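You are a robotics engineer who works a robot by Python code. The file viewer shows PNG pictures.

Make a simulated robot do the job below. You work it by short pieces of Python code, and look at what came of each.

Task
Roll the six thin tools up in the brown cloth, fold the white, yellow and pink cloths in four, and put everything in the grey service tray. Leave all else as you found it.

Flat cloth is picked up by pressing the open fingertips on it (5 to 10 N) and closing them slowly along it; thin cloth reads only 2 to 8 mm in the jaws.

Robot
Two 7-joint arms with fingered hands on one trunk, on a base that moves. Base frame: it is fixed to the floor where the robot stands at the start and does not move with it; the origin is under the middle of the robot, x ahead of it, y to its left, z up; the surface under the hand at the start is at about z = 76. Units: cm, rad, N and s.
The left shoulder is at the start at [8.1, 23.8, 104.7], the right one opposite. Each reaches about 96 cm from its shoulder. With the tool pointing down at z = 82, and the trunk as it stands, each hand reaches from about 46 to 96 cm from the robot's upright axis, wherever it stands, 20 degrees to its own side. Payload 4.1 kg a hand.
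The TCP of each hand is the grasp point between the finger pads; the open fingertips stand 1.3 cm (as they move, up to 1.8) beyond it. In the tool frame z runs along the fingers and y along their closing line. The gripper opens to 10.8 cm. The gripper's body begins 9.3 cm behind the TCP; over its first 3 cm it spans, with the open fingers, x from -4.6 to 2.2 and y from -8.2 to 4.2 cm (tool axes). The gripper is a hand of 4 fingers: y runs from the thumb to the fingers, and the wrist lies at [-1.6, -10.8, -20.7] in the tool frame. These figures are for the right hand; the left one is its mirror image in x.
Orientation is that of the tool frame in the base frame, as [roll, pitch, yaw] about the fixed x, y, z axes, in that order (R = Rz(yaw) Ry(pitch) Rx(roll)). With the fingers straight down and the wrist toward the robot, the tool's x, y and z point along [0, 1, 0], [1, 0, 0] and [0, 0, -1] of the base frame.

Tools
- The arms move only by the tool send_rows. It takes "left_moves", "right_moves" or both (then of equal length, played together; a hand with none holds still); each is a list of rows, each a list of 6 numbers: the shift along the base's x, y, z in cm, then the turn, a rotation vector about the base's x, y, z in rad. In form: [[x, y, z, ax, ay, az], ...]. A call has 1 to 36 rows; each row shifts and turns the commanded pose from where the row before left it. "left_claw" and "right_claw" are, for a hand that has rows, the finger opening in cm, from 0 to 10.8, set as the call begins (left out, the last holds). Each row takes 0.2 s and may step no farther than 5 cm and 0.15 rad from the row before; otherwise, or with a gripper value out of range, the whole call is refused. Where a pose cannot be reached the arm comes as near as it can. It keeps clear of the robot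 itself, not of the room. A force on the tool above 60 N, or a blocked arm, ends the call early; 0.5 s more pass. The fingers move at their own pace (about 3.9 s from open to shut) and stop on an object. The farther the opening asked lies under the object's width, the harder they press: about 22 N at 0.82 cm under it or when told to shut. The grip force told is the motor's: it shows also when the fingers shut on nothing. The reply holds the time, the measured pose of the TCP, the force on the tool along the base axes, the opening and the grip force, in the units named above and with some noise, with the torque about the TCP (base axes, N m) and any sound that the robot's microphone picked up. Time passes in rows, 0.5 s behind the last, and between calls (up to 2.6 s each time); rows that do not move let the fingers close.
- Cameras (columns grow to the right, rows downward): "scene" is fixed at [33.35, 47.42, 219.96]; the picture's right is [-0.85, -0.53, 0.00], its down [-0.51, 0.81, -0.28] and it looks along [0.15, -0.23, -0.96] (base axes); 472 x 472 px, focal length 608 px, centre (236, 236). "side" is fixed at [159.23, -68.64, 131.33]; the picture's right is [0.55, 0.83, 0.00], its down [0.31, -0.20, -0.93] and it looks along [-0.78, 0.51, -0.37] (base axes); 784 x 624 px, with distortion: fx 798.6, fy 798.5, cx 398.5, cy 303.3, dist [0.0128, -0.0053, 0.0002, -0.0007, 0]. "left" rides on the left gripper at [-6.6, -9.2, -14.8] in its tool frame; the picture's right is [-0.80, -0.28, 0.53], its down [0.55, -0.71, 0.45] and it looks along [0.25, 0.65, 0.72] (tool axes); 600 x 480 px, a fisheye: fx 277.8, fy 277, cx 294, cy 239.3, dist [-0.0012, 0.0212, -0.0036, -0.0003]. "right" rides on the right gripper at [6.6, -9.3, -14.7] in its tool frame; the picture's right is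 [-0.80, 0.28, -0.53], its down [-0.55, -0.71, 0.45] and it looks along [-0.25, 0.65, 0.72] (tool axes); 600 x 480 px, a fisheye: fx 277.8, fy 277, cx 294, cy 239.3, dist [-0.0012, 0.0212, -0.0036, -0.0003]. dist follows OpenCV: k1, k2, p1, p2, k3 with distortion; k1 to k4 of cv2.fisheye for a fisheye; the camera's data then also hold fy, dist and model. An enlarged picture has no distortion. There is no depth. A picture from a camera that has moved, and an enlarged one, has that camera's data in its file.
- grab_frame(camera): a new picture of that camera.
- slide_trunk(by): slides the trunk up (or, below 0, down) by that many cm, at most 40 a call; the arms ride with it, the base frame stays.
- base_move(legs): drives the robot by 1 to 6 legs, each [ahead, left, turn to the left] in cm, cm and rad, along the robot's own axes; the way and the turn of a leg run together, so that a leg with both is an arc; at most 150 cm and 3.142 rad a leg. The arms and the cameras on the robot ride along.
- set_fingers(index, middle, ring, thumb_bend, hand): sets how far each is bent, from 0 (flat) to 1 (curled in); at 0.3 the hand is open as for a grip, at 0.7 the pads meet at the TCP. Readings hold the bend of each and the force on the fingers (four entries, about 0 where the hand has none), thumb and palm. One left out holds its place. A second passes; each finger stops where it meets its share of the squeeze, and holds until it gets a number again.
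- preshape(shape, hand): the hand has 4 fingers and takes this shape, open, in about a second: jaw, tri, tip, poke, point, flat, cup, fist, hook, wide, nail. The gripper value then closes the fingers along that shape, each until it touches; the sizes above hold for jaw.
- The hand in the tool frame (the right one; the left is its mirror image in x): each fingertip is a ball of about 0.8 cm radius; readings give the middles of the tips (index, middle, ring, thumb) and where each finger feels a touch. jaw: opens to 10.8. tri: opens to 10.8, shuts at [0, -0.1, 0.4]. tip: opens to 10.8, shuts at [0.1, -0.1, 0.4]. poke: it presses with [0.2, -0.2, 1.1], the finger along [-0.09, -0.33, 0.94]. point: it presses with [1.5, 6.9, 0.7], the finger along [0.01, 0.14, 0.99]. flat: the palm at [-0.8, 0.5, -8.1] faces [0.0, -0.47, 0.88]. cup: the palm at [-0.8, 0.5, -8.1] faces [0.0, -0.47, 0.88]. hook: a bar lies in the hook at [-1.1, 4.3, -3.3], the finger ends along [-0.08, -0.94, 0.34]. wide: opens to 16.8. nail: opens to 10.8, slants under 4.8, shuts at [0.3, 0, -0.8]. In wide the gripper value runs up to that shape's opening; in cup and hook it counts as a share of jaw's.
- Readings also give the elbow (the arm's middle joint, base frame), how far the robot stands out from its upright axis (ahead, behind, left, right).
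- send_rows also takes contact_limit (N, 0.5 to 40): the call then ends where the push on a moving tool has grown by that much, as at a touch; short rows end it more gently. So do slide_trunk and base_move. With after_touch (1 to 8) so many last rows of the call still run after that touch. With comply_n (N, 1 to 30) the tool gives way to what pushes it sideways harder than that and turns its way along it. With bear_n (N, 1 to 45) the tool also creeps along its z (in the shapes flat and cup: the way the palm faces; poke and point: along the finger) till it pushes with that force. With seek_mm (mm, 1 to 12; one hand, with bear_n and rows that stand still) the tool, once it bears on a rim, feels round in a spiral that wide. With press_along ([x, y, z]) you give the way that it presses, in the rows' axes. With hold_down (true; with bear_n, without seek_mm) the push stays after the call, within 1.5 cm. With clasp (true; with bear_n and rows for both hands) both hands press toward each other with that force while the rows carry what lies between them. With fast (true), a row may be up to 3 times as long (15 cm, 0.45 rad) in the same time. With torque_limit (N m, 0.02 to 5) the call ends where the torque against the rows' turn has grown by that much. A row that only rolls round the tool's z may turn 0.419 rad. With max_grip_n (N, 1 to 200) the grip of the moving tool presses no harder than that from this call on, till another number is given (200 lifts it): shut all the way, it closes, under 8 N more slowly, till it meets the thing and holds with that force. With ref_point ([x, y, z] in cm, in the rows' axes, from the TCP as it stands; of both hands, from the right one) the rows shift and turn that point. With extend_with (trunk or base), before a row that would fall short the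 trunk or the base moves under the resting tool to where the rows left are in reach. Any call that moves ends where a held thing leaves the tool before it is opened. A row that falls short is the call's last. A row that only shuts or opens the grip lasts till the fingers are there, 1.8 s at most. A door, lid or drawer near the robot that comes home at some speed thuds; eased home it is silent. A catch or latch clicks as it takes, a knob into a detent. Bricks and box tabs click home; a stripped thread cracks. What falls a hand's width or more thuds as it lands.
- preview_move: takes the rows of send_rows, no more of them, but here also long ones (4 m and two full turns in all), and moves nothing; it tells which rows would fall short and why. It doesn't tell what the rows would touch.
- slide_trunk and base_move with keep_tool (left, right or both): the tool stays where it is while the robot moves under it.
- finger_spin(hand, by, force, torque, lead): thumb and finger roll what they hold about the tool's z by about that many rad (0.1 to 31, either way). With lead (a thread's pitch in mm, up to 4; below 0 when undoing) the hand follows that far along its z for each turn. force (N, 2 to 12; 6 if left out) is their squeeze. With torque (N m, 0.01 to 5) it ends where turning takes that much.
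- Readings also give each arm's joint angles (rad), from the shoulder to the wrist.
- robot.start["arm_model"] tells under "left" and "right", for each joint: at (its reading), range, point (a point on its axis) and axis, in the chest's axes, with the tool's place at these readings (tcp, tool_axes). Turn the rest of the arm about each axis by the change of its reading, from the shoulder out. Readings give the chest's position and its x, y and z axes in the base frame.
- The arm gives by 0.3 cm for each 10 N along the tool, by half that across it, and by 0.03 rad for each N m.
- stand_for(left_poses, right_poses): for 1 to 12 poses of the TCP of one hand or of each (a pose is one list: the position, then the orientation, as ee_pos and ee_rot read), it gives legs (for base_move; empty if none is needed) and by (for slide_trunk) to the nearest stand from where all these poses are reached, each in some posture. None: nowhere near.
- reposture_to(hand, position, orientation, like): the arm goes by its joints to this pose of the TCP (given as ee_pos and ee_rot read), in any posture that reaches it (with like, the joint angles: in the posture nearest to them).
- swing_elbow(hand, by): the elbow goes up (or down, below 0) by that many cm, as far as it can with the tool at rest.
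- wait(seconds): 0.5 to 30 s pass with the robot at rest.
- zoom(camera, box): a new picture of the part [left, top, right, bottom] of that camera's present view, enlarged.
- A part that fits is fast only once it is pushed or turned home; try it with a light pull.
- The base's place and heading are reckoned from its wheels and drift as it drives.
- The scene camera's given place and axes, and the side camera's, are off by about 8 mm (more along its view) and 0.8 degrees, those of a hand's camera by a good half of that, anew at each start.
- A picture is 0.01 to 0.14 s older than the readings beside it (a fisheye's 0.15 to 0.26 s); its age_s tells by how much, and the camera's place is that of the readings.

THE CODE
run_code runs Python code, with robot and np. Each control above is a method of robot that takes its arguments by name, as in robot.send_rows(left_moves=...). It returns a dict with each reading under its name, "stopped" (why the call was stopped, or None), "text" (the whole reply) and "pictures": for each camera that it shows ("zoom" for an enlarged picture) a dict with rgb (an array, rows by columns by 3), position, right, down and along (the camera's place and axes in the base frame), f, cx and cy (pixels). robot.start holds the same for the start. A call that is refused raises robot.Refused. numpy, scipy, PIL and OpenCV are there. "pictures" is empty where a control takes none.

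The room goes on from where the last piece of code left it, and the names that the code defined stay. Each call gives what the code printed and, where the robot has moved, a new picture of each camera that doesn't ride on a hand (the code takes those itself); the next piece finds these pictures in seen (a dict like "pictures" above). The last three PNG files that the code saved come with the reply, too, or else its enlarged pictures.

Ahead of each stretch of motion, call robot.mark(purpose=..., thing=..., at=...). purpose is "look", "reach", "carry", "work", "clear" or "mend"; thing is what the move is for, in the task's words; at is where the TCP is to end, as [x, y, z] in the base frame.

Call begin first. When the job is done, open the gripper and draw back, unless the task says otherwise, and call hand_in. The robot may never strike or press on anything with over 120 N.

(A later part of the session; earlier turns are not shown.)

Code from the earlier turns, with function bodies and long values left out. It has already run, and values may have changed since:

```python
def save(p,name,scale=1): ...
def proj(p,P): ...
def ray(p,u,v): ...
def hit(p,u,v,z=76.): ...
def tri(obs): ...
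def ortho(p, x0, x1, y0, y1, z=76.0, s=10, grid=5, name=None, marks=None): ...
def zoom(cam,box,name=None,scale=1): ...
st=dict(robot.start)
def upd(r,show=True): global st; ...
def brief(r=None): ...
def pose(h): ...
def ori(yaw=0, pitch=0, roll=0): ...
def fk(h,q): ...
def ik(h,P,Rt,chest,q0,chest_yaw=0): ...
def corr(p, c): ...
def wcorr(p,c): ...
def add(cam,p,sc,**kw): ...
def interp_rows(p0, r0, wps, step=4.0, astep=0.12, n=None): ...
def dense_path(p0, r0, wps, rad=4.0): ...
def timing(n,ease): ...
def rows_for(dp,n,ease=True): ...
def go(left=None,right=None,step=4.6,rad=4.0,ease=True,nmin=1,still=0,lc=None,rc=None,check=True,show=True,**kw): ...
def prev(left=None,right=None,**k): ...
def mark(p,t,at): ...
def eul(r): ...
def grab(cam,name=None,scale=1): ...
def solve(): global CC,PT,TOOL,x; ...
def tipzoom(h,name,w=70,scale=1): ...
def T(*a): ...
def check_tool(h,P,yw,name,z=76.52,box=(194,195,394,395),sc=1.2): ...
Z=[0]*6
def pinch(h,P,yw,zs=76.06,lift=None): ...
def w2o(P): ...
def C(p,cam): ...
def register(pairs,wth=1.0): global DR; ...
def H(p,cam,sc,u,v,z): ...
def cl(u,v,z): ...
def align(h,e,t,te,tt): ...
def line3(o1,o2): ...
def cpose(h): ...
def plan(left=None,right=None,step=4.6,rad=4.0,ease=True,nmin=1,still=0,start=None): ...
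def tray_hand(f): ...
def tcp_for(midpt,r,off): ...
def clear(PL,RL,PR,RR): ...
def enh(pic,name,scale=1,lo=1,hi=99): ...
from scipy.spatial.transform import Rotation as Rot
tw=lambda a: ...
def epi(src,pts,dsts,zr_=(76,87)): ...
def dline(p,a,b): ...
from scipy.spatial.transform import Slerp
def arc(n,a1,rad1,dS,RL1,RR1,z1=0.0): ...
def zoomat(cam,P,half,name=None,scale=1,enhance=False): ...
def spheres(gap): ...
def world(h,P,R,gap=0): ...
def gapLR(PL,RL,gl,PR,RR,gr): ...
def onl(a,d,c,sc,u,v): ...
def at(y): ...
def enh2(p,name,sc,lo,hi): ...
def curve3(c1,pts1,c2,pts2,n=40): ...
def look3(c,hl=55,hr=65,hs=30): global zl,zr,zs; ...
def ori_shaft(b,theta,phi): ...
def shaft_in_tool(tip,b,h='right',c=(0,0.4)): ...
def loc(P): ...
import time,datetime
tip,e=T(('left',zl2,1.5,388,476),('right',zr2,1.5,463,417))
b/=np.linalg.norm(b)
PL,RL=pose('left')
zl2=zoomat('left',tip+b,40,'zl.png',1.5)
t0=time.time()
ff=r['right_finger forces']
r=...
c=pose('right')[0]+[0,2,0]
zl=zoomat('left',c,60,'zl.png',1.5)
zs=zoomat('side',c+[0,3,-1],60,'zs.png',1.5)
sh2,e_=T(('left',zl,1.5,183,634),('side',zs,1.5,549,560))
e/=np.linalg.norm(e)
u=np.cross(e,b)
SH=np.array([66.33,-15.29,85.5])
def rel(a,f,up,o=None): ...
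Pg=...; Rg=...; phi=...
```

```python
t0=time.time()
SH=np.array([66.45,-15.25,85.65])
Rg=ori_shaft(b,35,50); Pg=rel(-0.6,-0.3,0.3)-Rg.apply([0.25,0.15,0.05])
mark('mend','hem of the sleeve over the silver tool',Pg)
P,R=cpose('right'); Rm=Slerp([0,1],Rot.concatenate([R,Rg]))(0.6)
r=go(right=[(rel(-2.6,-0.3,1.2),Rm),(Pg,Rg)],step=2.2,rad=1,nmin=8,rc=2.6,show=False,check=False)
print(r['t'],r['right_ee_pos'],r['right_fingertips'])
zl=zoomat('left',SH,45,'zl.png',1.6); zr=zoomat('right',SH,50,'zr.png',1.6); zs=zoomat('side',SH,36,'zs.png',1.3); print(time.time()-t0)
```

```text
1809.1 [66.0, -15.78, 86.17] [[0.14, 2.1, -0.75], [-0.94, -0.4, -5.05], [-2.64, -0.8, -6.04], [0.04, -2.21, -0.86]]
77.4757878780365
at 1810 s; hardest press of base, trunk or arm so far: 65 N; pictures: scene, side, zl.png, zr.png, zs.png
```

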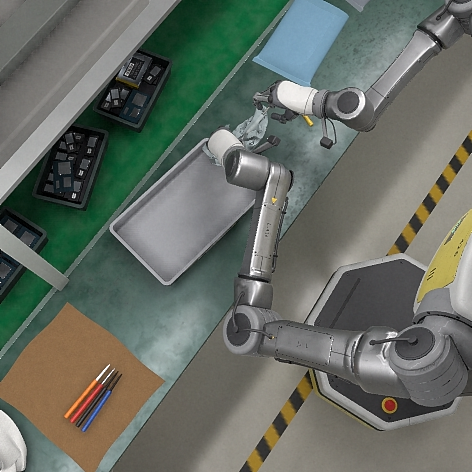

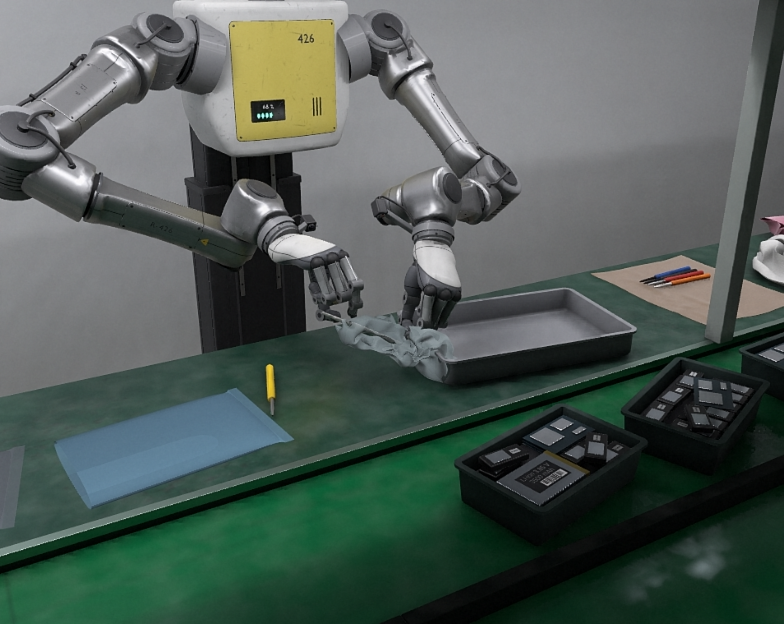

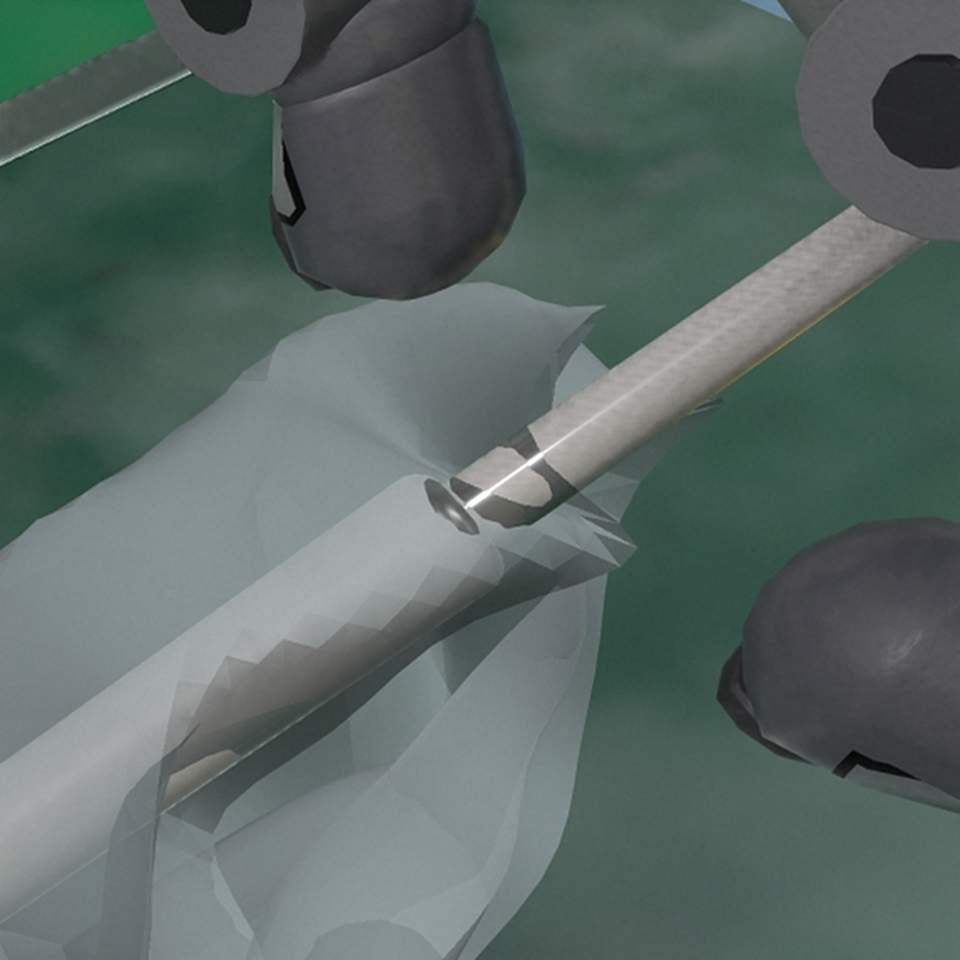

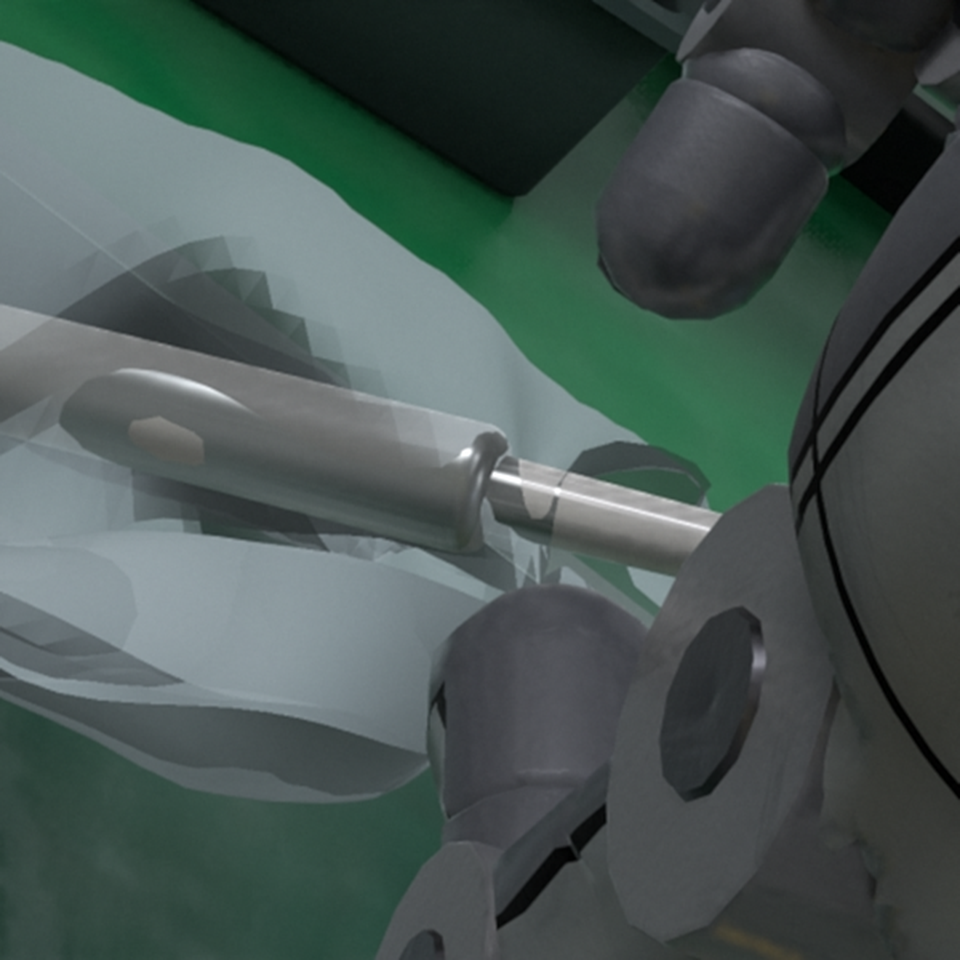

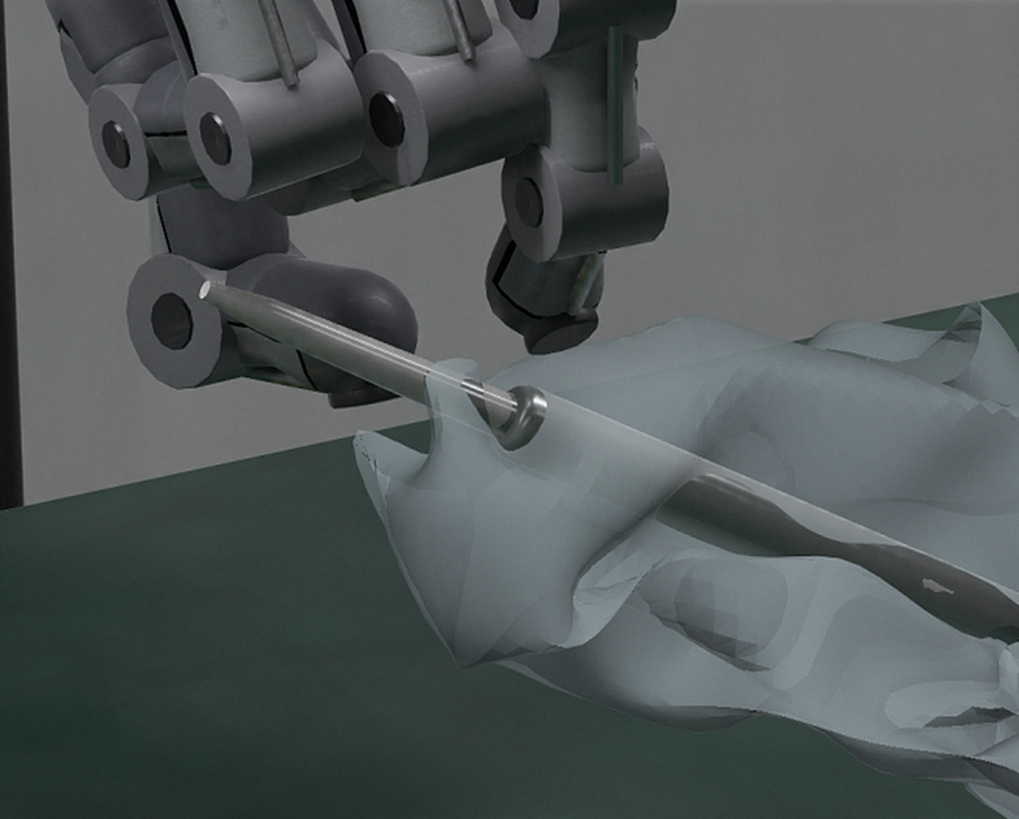

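```python
SHn,e_=T(('left',zl,1.6,462,522),('right',zr,1.6,483,492),('side',zs,1.3,521,417)); print('shoulder',SHn,e_)
P,R=pose('right'); print('in tool',R.inv().apply(SHn-P).round(2), 'b',R.inv().apply(b).round(2))
for nm,obs in dict(A=[('left',zl,1.6,635,548),('right',zr,1.6,535,590)],tab=[('left',zl,1.6,603,306),('right',zr,1.6,700,462),('side',zs,1.3,450,362)],S2=[('left',zl,1.6,722,402),('side',zs,1.3,358,432)]).items():
    X,e_=T(*obs); d=X-SHn; print(nm,X,e_,'rel',np.round([d@b,d@e,d@u],2),'tool',R.inv().apply(X-P).round(2))
print('stitch pt tool',R.inv().apply(SHn-0.6*b-P).round(2))
```

```text
shoulder [ 66.3  -15.3   85.54] [0.11 0.1  0.15]
in tool [0.4  0.03 0.75] b [0.76 0.   0.65]
A [ 65.39 -15.98  85.6 ] [0.04 0.04] rel [-0.74 -0.76 -0.41] tool [-0.1  -0.83  0.19]
tab [ 66.57 -16.47  86.68] [0.12 0.09 0.17] rel [-1.54  0.5   0.36] tool [-0.77  0.64 -0.26]
S2 [ 66.01 -17.35  85.72] [0.03 0.03] rel [-1.83  0.12 -0.98] tool [-1.56 -0.43  0.22]
stitch pt tool [-0.06  0.03  0.36]
at 1810 s; hardest press of base, trunk or arm so far: 65 N; pictures: none, as the robot has not moved
```

```python
t0=time.time()
P,R=cpose('right'); d=R.apply([-0.62,-0.05,0.05])
r=upd(robot.send_rows(right_moves=[list(d*0.6)+[0,0,0],list(d*0.4)+[0,0,0],Z,Z,Z,Z],right_claw=0,max_grip_n=25),False)
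print(r['t'],r['right_finger_gap'],r['right_finger forces'],r['right_fingertips'][0],r['right_fingertips'][3],r['right_wrist_force'])
P1=cpose('right')[0]; up=-0.55*e+0.83*u
W=[(P1+1.3*up-0.3*b,R),(P1+1.7*up+1.5*b,R),(P1+1.5*up+4.4*b,R)]
print(gapLR(PL,RL,0,W[-1][0],R,0))
r=go(right=W,step=1.0,rad=0.8,show=False,check=False)
print(r['t'],r['stopped'],r['right_ee_pos'],r['right_finger_gap'],r['right_finger forces'],r['right_wrist_force'],r['left_wrist_force'])
c=SHn+1.0*b+0.5*u
zl=zoomat('left',c,65,'zl.png',1.6); zr=zoomat('right',c,75,'zr.png',1.6); zs=zoomat('side',c,45,'zs.png',1.3); print(time.time()-t0)
```

```text
1814.6 0.0 [11.3, 0.0, 0.0, 0.0, 11.8, 0.0] [0.24, 0.49, -0.69] [0.19, -1.12, -0.85] [0.7, 0.1, -2.6]
(4.2, 15, 12)
1816.8 None [66.12, -12.13, 84.86] 0.0 [0.0, 0.0, 0.0, 0.0, 0.1, 0.0] [-1.0, -6.6, 3.2] [1.4, 3.3, -3.0]
169.213317155838
at 1818 s; hardest press of base, trunk or arm so far: 65 N; pictures: scene, side, zl.png, zr.png, zs.png
```

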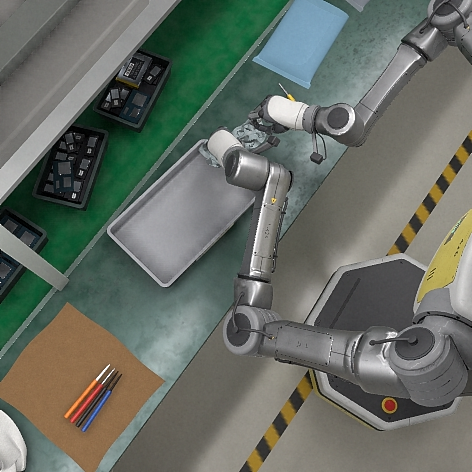

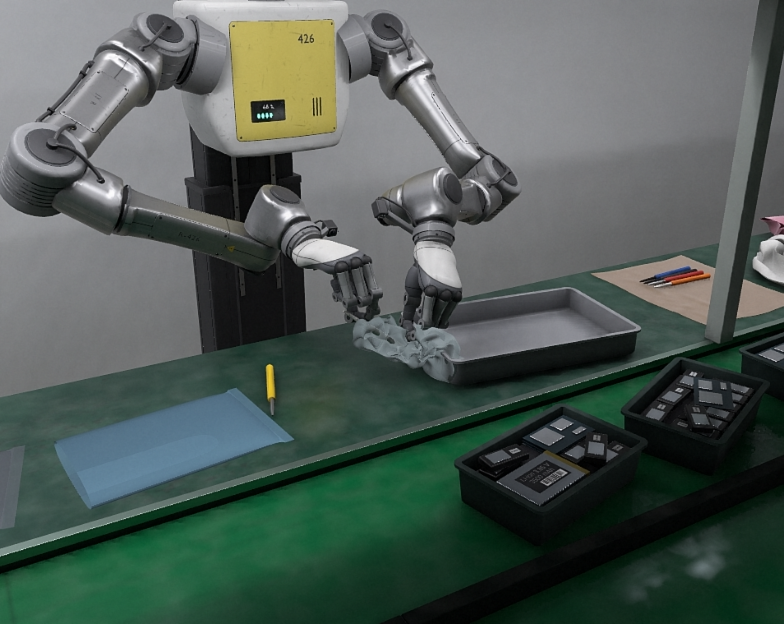

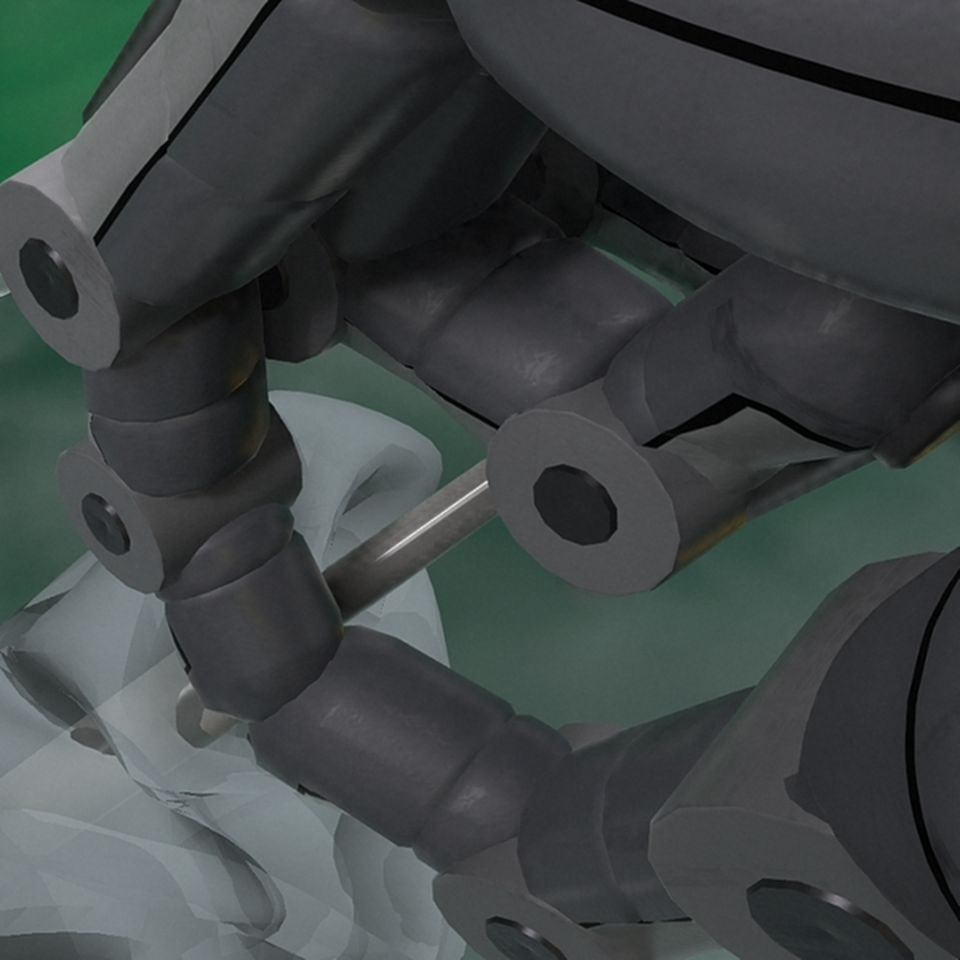

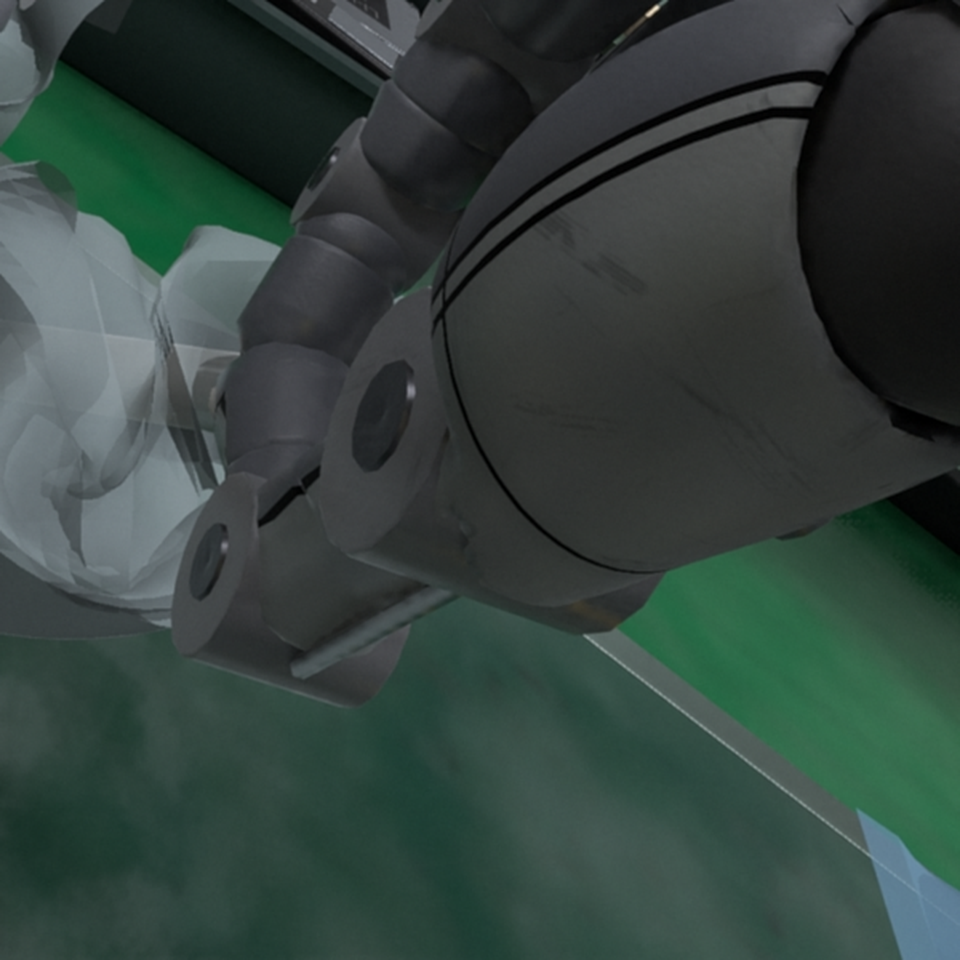

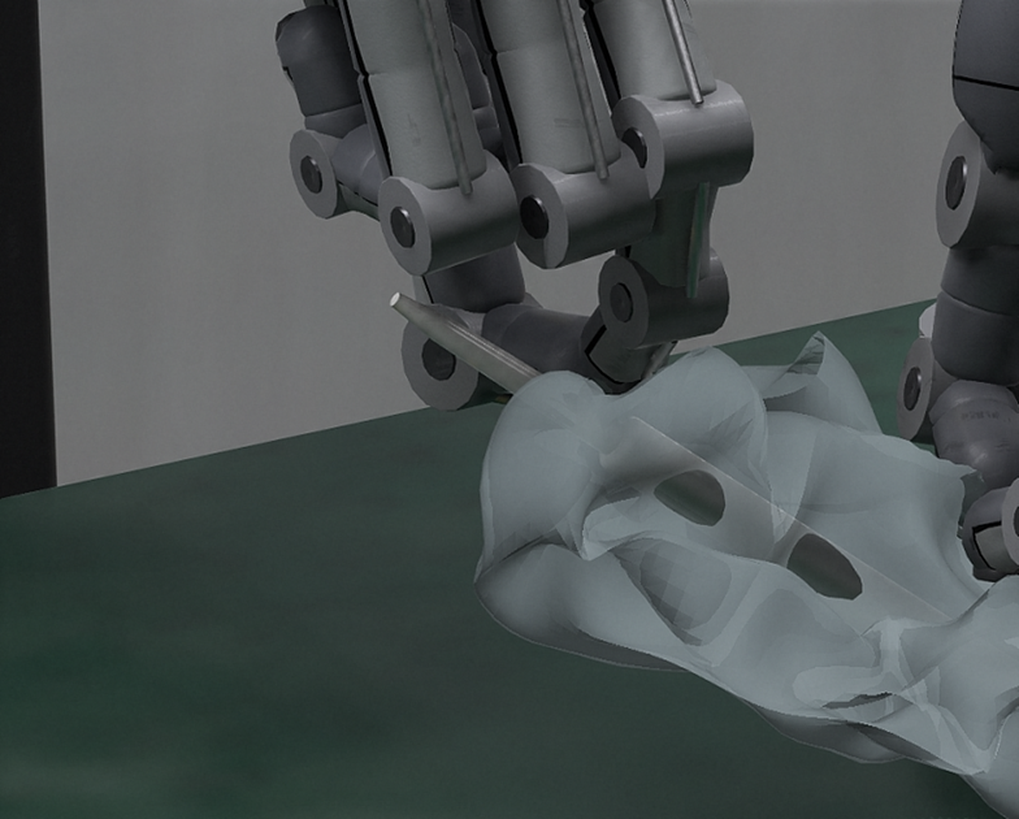

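```python
S3,e_=T(('left',zl,1.6,193,716),('right',zr,1.6,212,390),('side',zs,1.3,620,442)); print('shoulder',S3,e_)
a_,d_=line3(('left',zl,1.6,(340,595),(487,487)),('side',zs,1.3,(395,298),(900,617)))
if d_[1]<0: d_=-d_
tp=onl(a_,d_,C(zs,'side'),1.3,395,298); print('tip',tp.round(2),d_.round(2),'shoulder',(tp+4.6*d_).round(2),'rear',(tp+15*d_).round(2))
P,R=pose('right'); print('tool: tip',R.inv().apply(tp-P).round(2),'sh',R.inv().apply(tp+4.6*d_-P).round(2),R.inv().apply(d_).round(2))
print(st['right_fingertips'],st['right_bend'])
enh2(zl,'zl.png',2,20,160); enh2(zs,'zs.png',1.6,20,170)
```

```text
shoulder [ 66.16 -11.63  84.2 ] [0.22 0.16 0.34]
plane angle 67.0
tip [ 65.4  -15.67  87.34] [ 0.22  0.75 -0.62] shoulder [ 66.41 -12.2   84.49] rear [68.7  -4.36 78.05]
tool: tip [-3.3   0.05 -2.89] sh [-0.13  0.06  0.45] [0.69 0.   0.73]
[[0.4, 0.26, -0.86], [-0.93, -0.26, -6.25], [-2.64, -0.45, -6.95], [0.26, -0.76, -0.69]] [0.75, 1.0, 1.0, 0.22]
at 1818 s; hardest press of base, trunk or arm so far: 65 N; pictures: zl.png, zs.png
```

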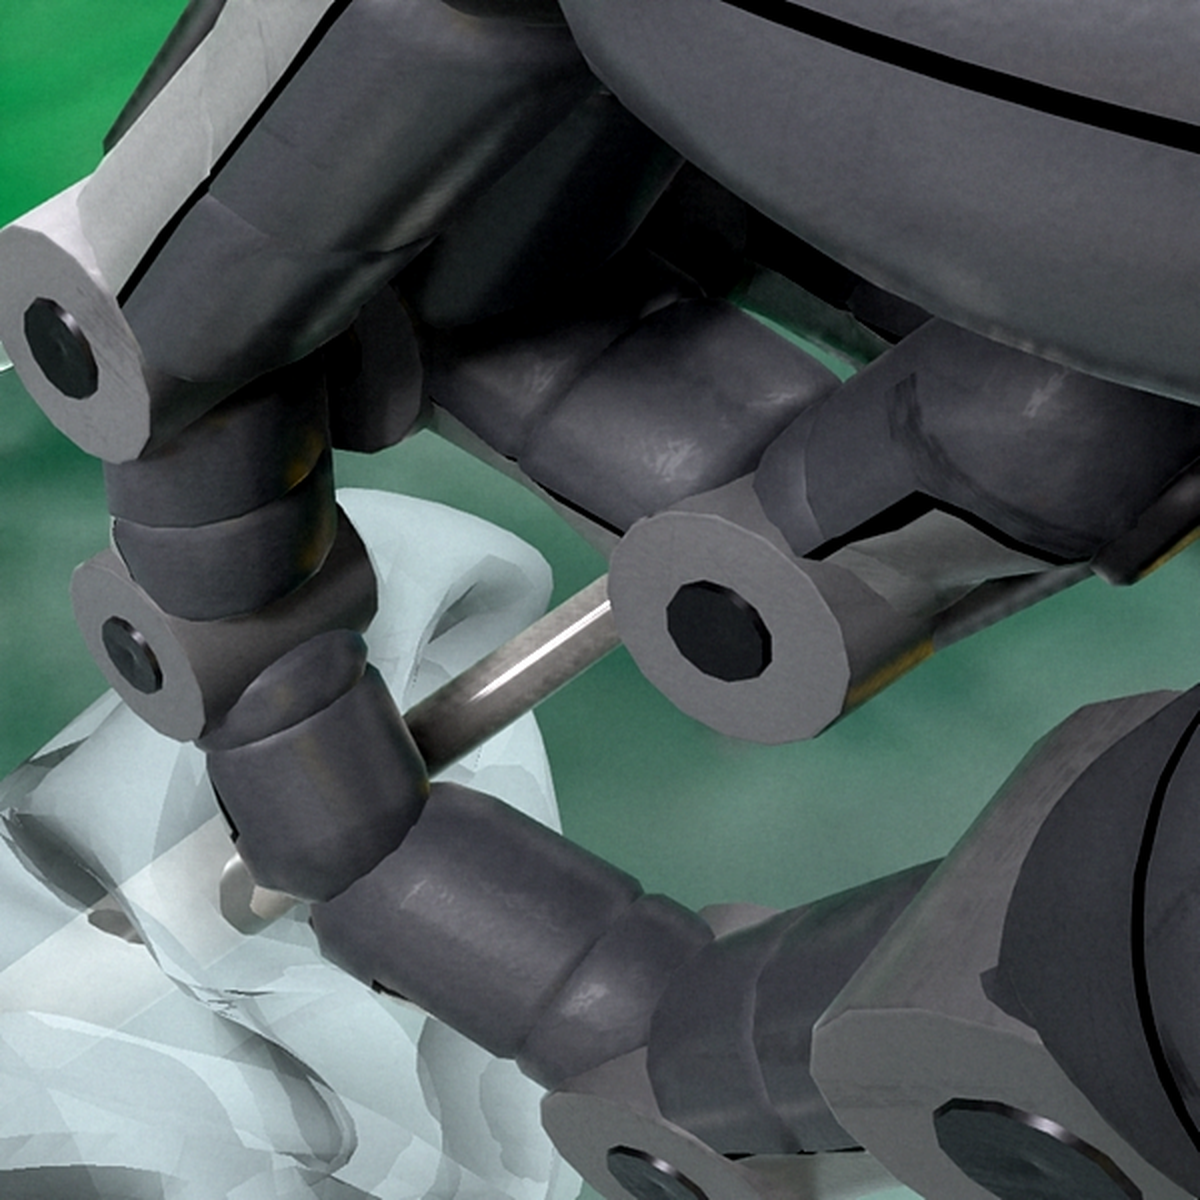

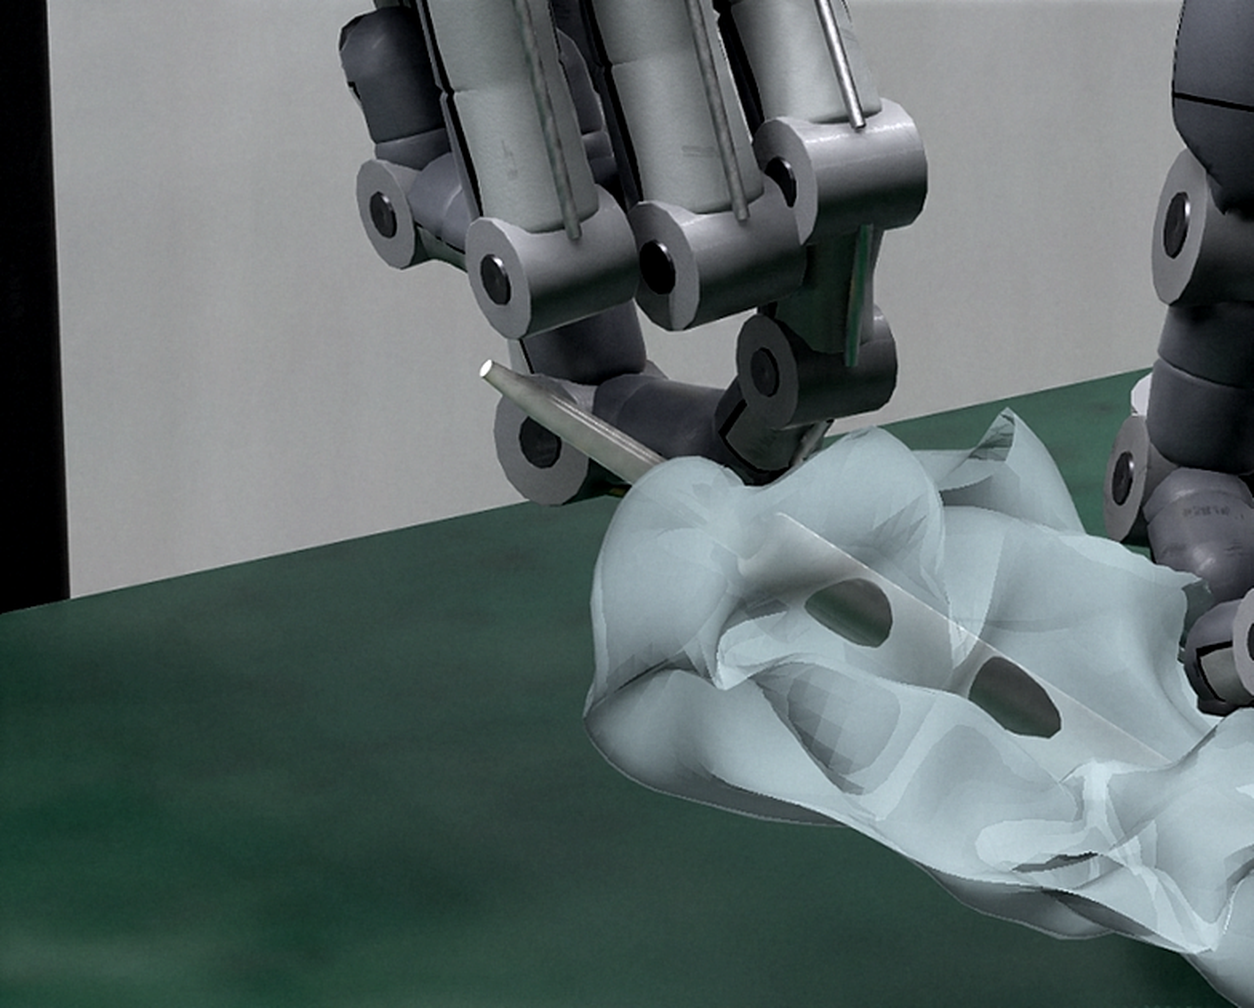

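```python
t0=time.time()
P,R=cpose('right'); rear=np.array([68.7,-4.4,78.05]); d0=(P-rear)/np.linalg.norm(P-rear)
e0=np.cross(-d0,[0,0,1.]); e0/=np.linalg.norm(e0); u0=np.cross(e0,-d0); lat=-0.75*e0+0.66*u0
def dd(k): v=d0+k*lat; return v/np.linalg.norm(v)
W=[(rear+13.0*dd(0.12),R),(rear+13.2*dd(0.38),R),(rear+11.8*dd(0.52),R),(rear+10.0*dd(0.6),R)]
print([w[0].round(1) for w in W],[gapLR(PL,RL,0,w[0],R,0) for w in W])
assert min(gapLR(PL,RL,0,w[0],R,0)[0] for w in W)>0.8
r=go(right=W,step=1.5,rad=1.0,show=False,check=False)
print(r['t'],r['stopped'],r['right_ee_pos'],r['right_finger_gap'],r['right_finger forces'],r['right_wrist_force'],r['left_wrist_force'])
c=pose('right')[0]+[1,-1,-1]
zl=zoomat('left',c,95,'zl.png',1.6); zr=zoomat('right',c,85,'zr.png',1.6); zs=zoomat('side',c,50,'zs.png',1.3); print(time.time()-t0)
```

```text
[array([ 64.7, -12.8,  87.1]), array([ 63. , -10.4,  88.3]), array([63. , -8.5, 87.5]), array([63.6, -7.4, 86.2])] [(4.5, 15, 12), (2.1, 15, 4), (0.5, 15, 12), (-0.6, 15, 12)]
Traceback (most recent call last):
  File "code401", line 7, in <module>
    assert min(gapLR(PL,RL,0,w[0],R,0)[0] for w in W)>0.8
           ^^^^^^^^^^^^^^^^^^^^^^^^^^^^^^^^^^^^^^^^^^^^^^
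AssertionError
at 1818 s; hardest press of base, trunk or arm so far: 65 N; pictures: none, as the robot has not moved
```

```python
t0=time.time()
best=None
for rx,rz in((12,0),(18,0),(12,-15),(18,-15),(24,-10)):
    dR=Rot.from_euler('z',rz,degrees=True)*Rot.from_euler('x',rx,degrees=True)
    Rs=[Slerp([0,1],Rot.concatenate([R,dR*R]))(f) for f in(0.25,0.6,0.85,1)]
    W=[(rear+l*dd(k),Rr) for (l,k),Rr in zip(((13,0.12),(13.2,0.36),(12,0.48),(10.3,0.54)),Rs)]
    g=[gapLR(PL,RL,0,w[0],w[1],0) for w in W]; print(rx,rz,g)
    if best is None and min(x[0] for x in g)>1.3: best=W
W=best
r=go(right=W,step=1.5,rad=1.0,show=False)
print(r['t'],r['stopped'],r['right_ee_pos'],r['right_finger_gap'],r['right_finger forces'],r['right_wrist_force'],r['left_wrist_force'])
c=pose('right')[0]+[1,-1,-1]
zl=zoomat('left',c,95,'zl.png',1.6); zr=zoomat('right',c,85,'zr.png',1.6); zs=zoomat('side',c,50,'zs.png',1.3); print(time.time()-t0)
```

```text
12 0 [(5.0, 15, 12), (3.4, 15, 4), (2.4, 15, 4), (2.0, 15, 12)]
18 0 [(5.3, 15, 12), (3.9, 15, 4), (3.2, 15, 4), (2.5, 7, 0)]
12 -15 [(4.6, 15, 12), (2.8, 15, 12), (1.4, 15, 12), (0.6, 15, 12)]
18 -15 [(4.8, 15, 12), (3.4, 15, 12), (2.3, 15, 12), (1.6, 15, 12)]
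24 -10 [(5.2, 15, 12), (4.2, 15, 4), (3.5, 15, 12), (2.6, 7, 0)]
1822.8 None [63.68, -7.73, 86.24] 0.0 [0.0, 0.0, 0.0, 0.1, 0.0, 0.1] [0.5, -0.9, -1.7] [-0.6, 0.0, 0.0]
137.24052214622498
at 1824 s; hardest press of base, trunk or arm so far: 65 N; pictures: scene, side, zl.png, zr.png, zs.png
```

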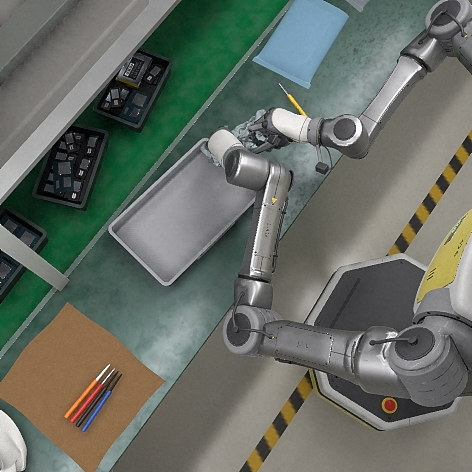

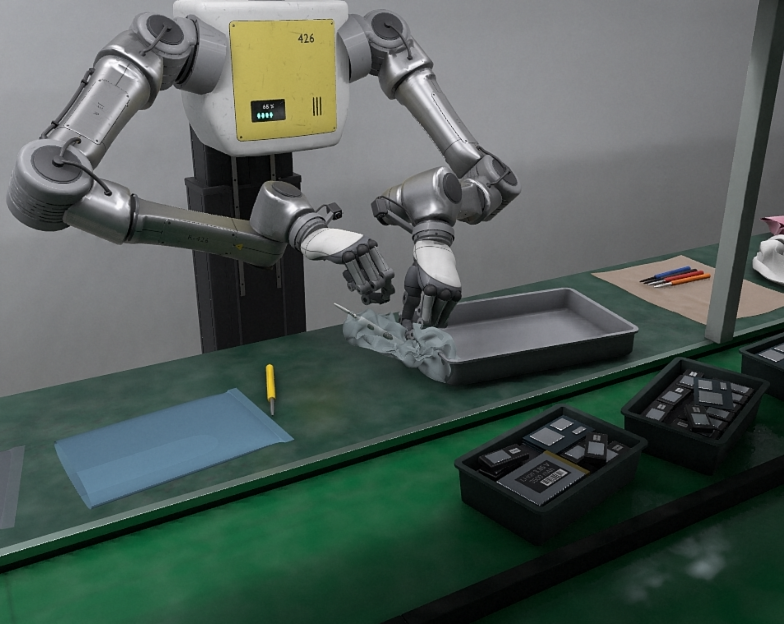

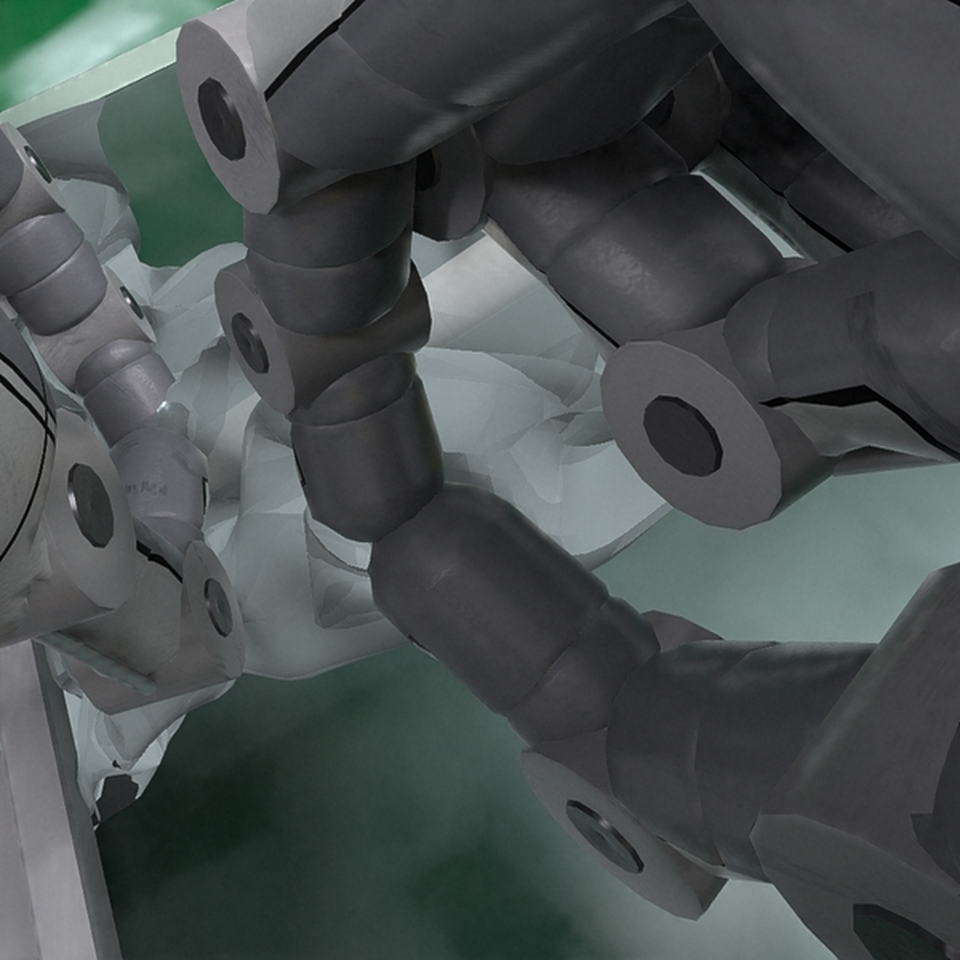

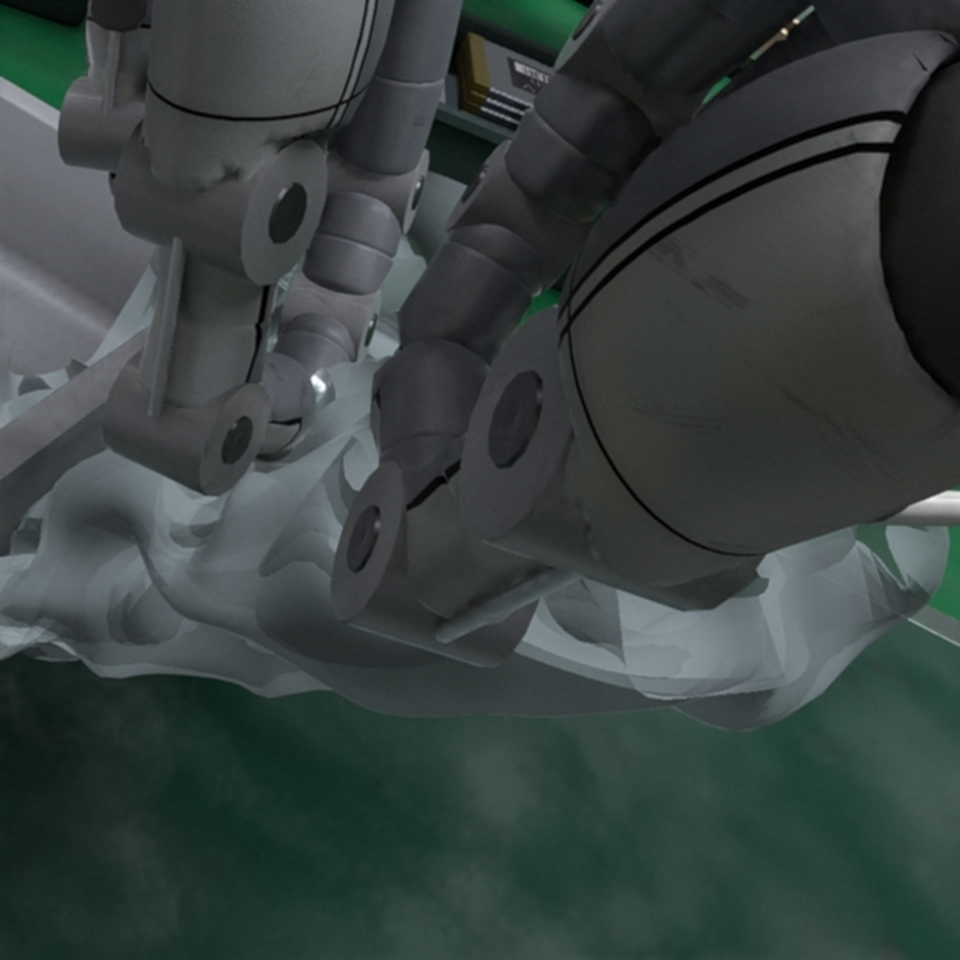

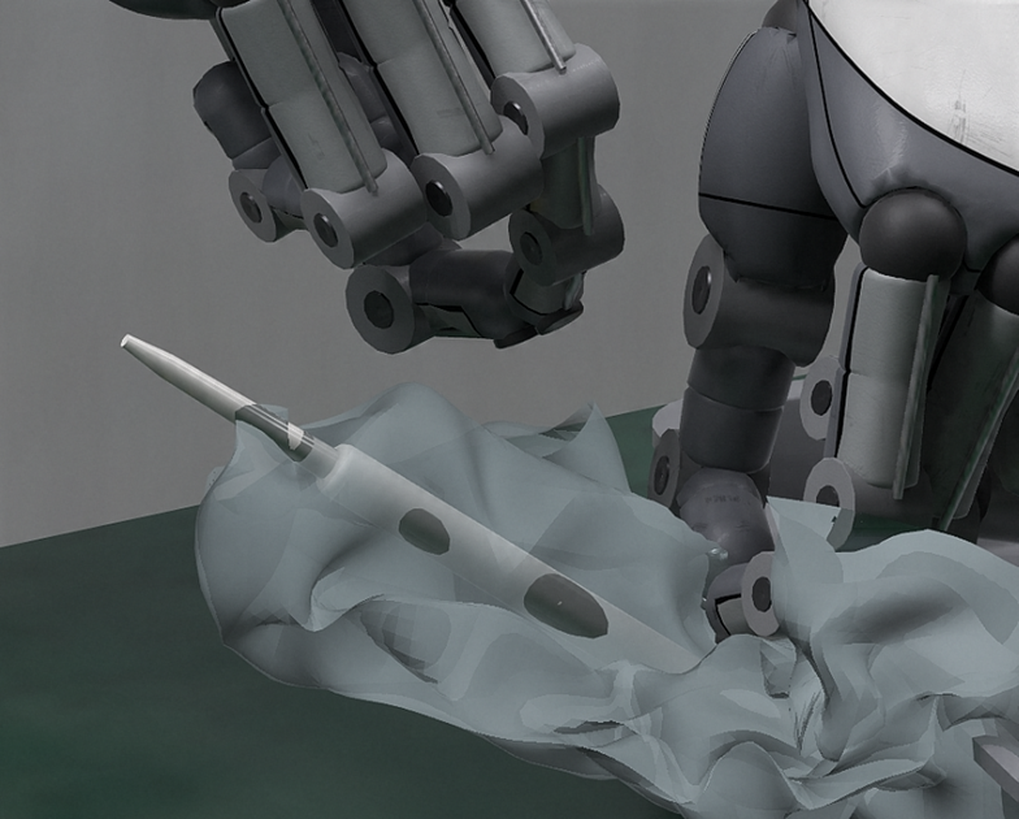

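```python
t0=time.time()
P,R=cpose('right'); b=np.array([0.17,0.81,-0.56]); b/=np.linalg.norm(b); tipg=np.array([65.7,-17.6,87.7])
Rg=ori_shaft(b,0,42); Pp=tipg-3.2*b+[0,0,0.6]
mark('mend','silver thin tool caught in the sleeve',Pp)
r=go(right=[(P+[-1,-4,4],R),(Pp+[-0.5,0,2.5],Slerp([0,1],Rot.concatenate([R,Rg]))(0.85))],step=4,show=False,check=False,ease=False)
r=upd(robot.preshape(shape='tri',hand='right'),False); print(r['t'])
r=go(right=[(Pp,Rg)],step=1.0,nmin=6,rc=2.6,still=6,show=False,check=False); print(r['t'],r['right_ee_pos'],r['right_finger_gap'],r['right_fingertips'])
c=tipg+3*b
zl=zoomat('left',c,60,'zl.png',1.6); zr=zoomat('right',c,55,'zr.png',1.6); zs=zoomat('side',c,36,'zs.png',1.3); print(time.time()-t0)
```

```text
1826.7
1829.6 [65.1, -20.22, 90.09] 2.59 [[0.9, 2.07, 0.57], [-0.98, 2.1, 0.4], [-2.75, -0.9, -6.01], [-0.14, -2.13, 0.31]]
126.2415087223053
at 1831 s; hardest press of base, trunk or arm so far: 65 N; pictures: scene, side, zl.png, zr.png, zs.png
```

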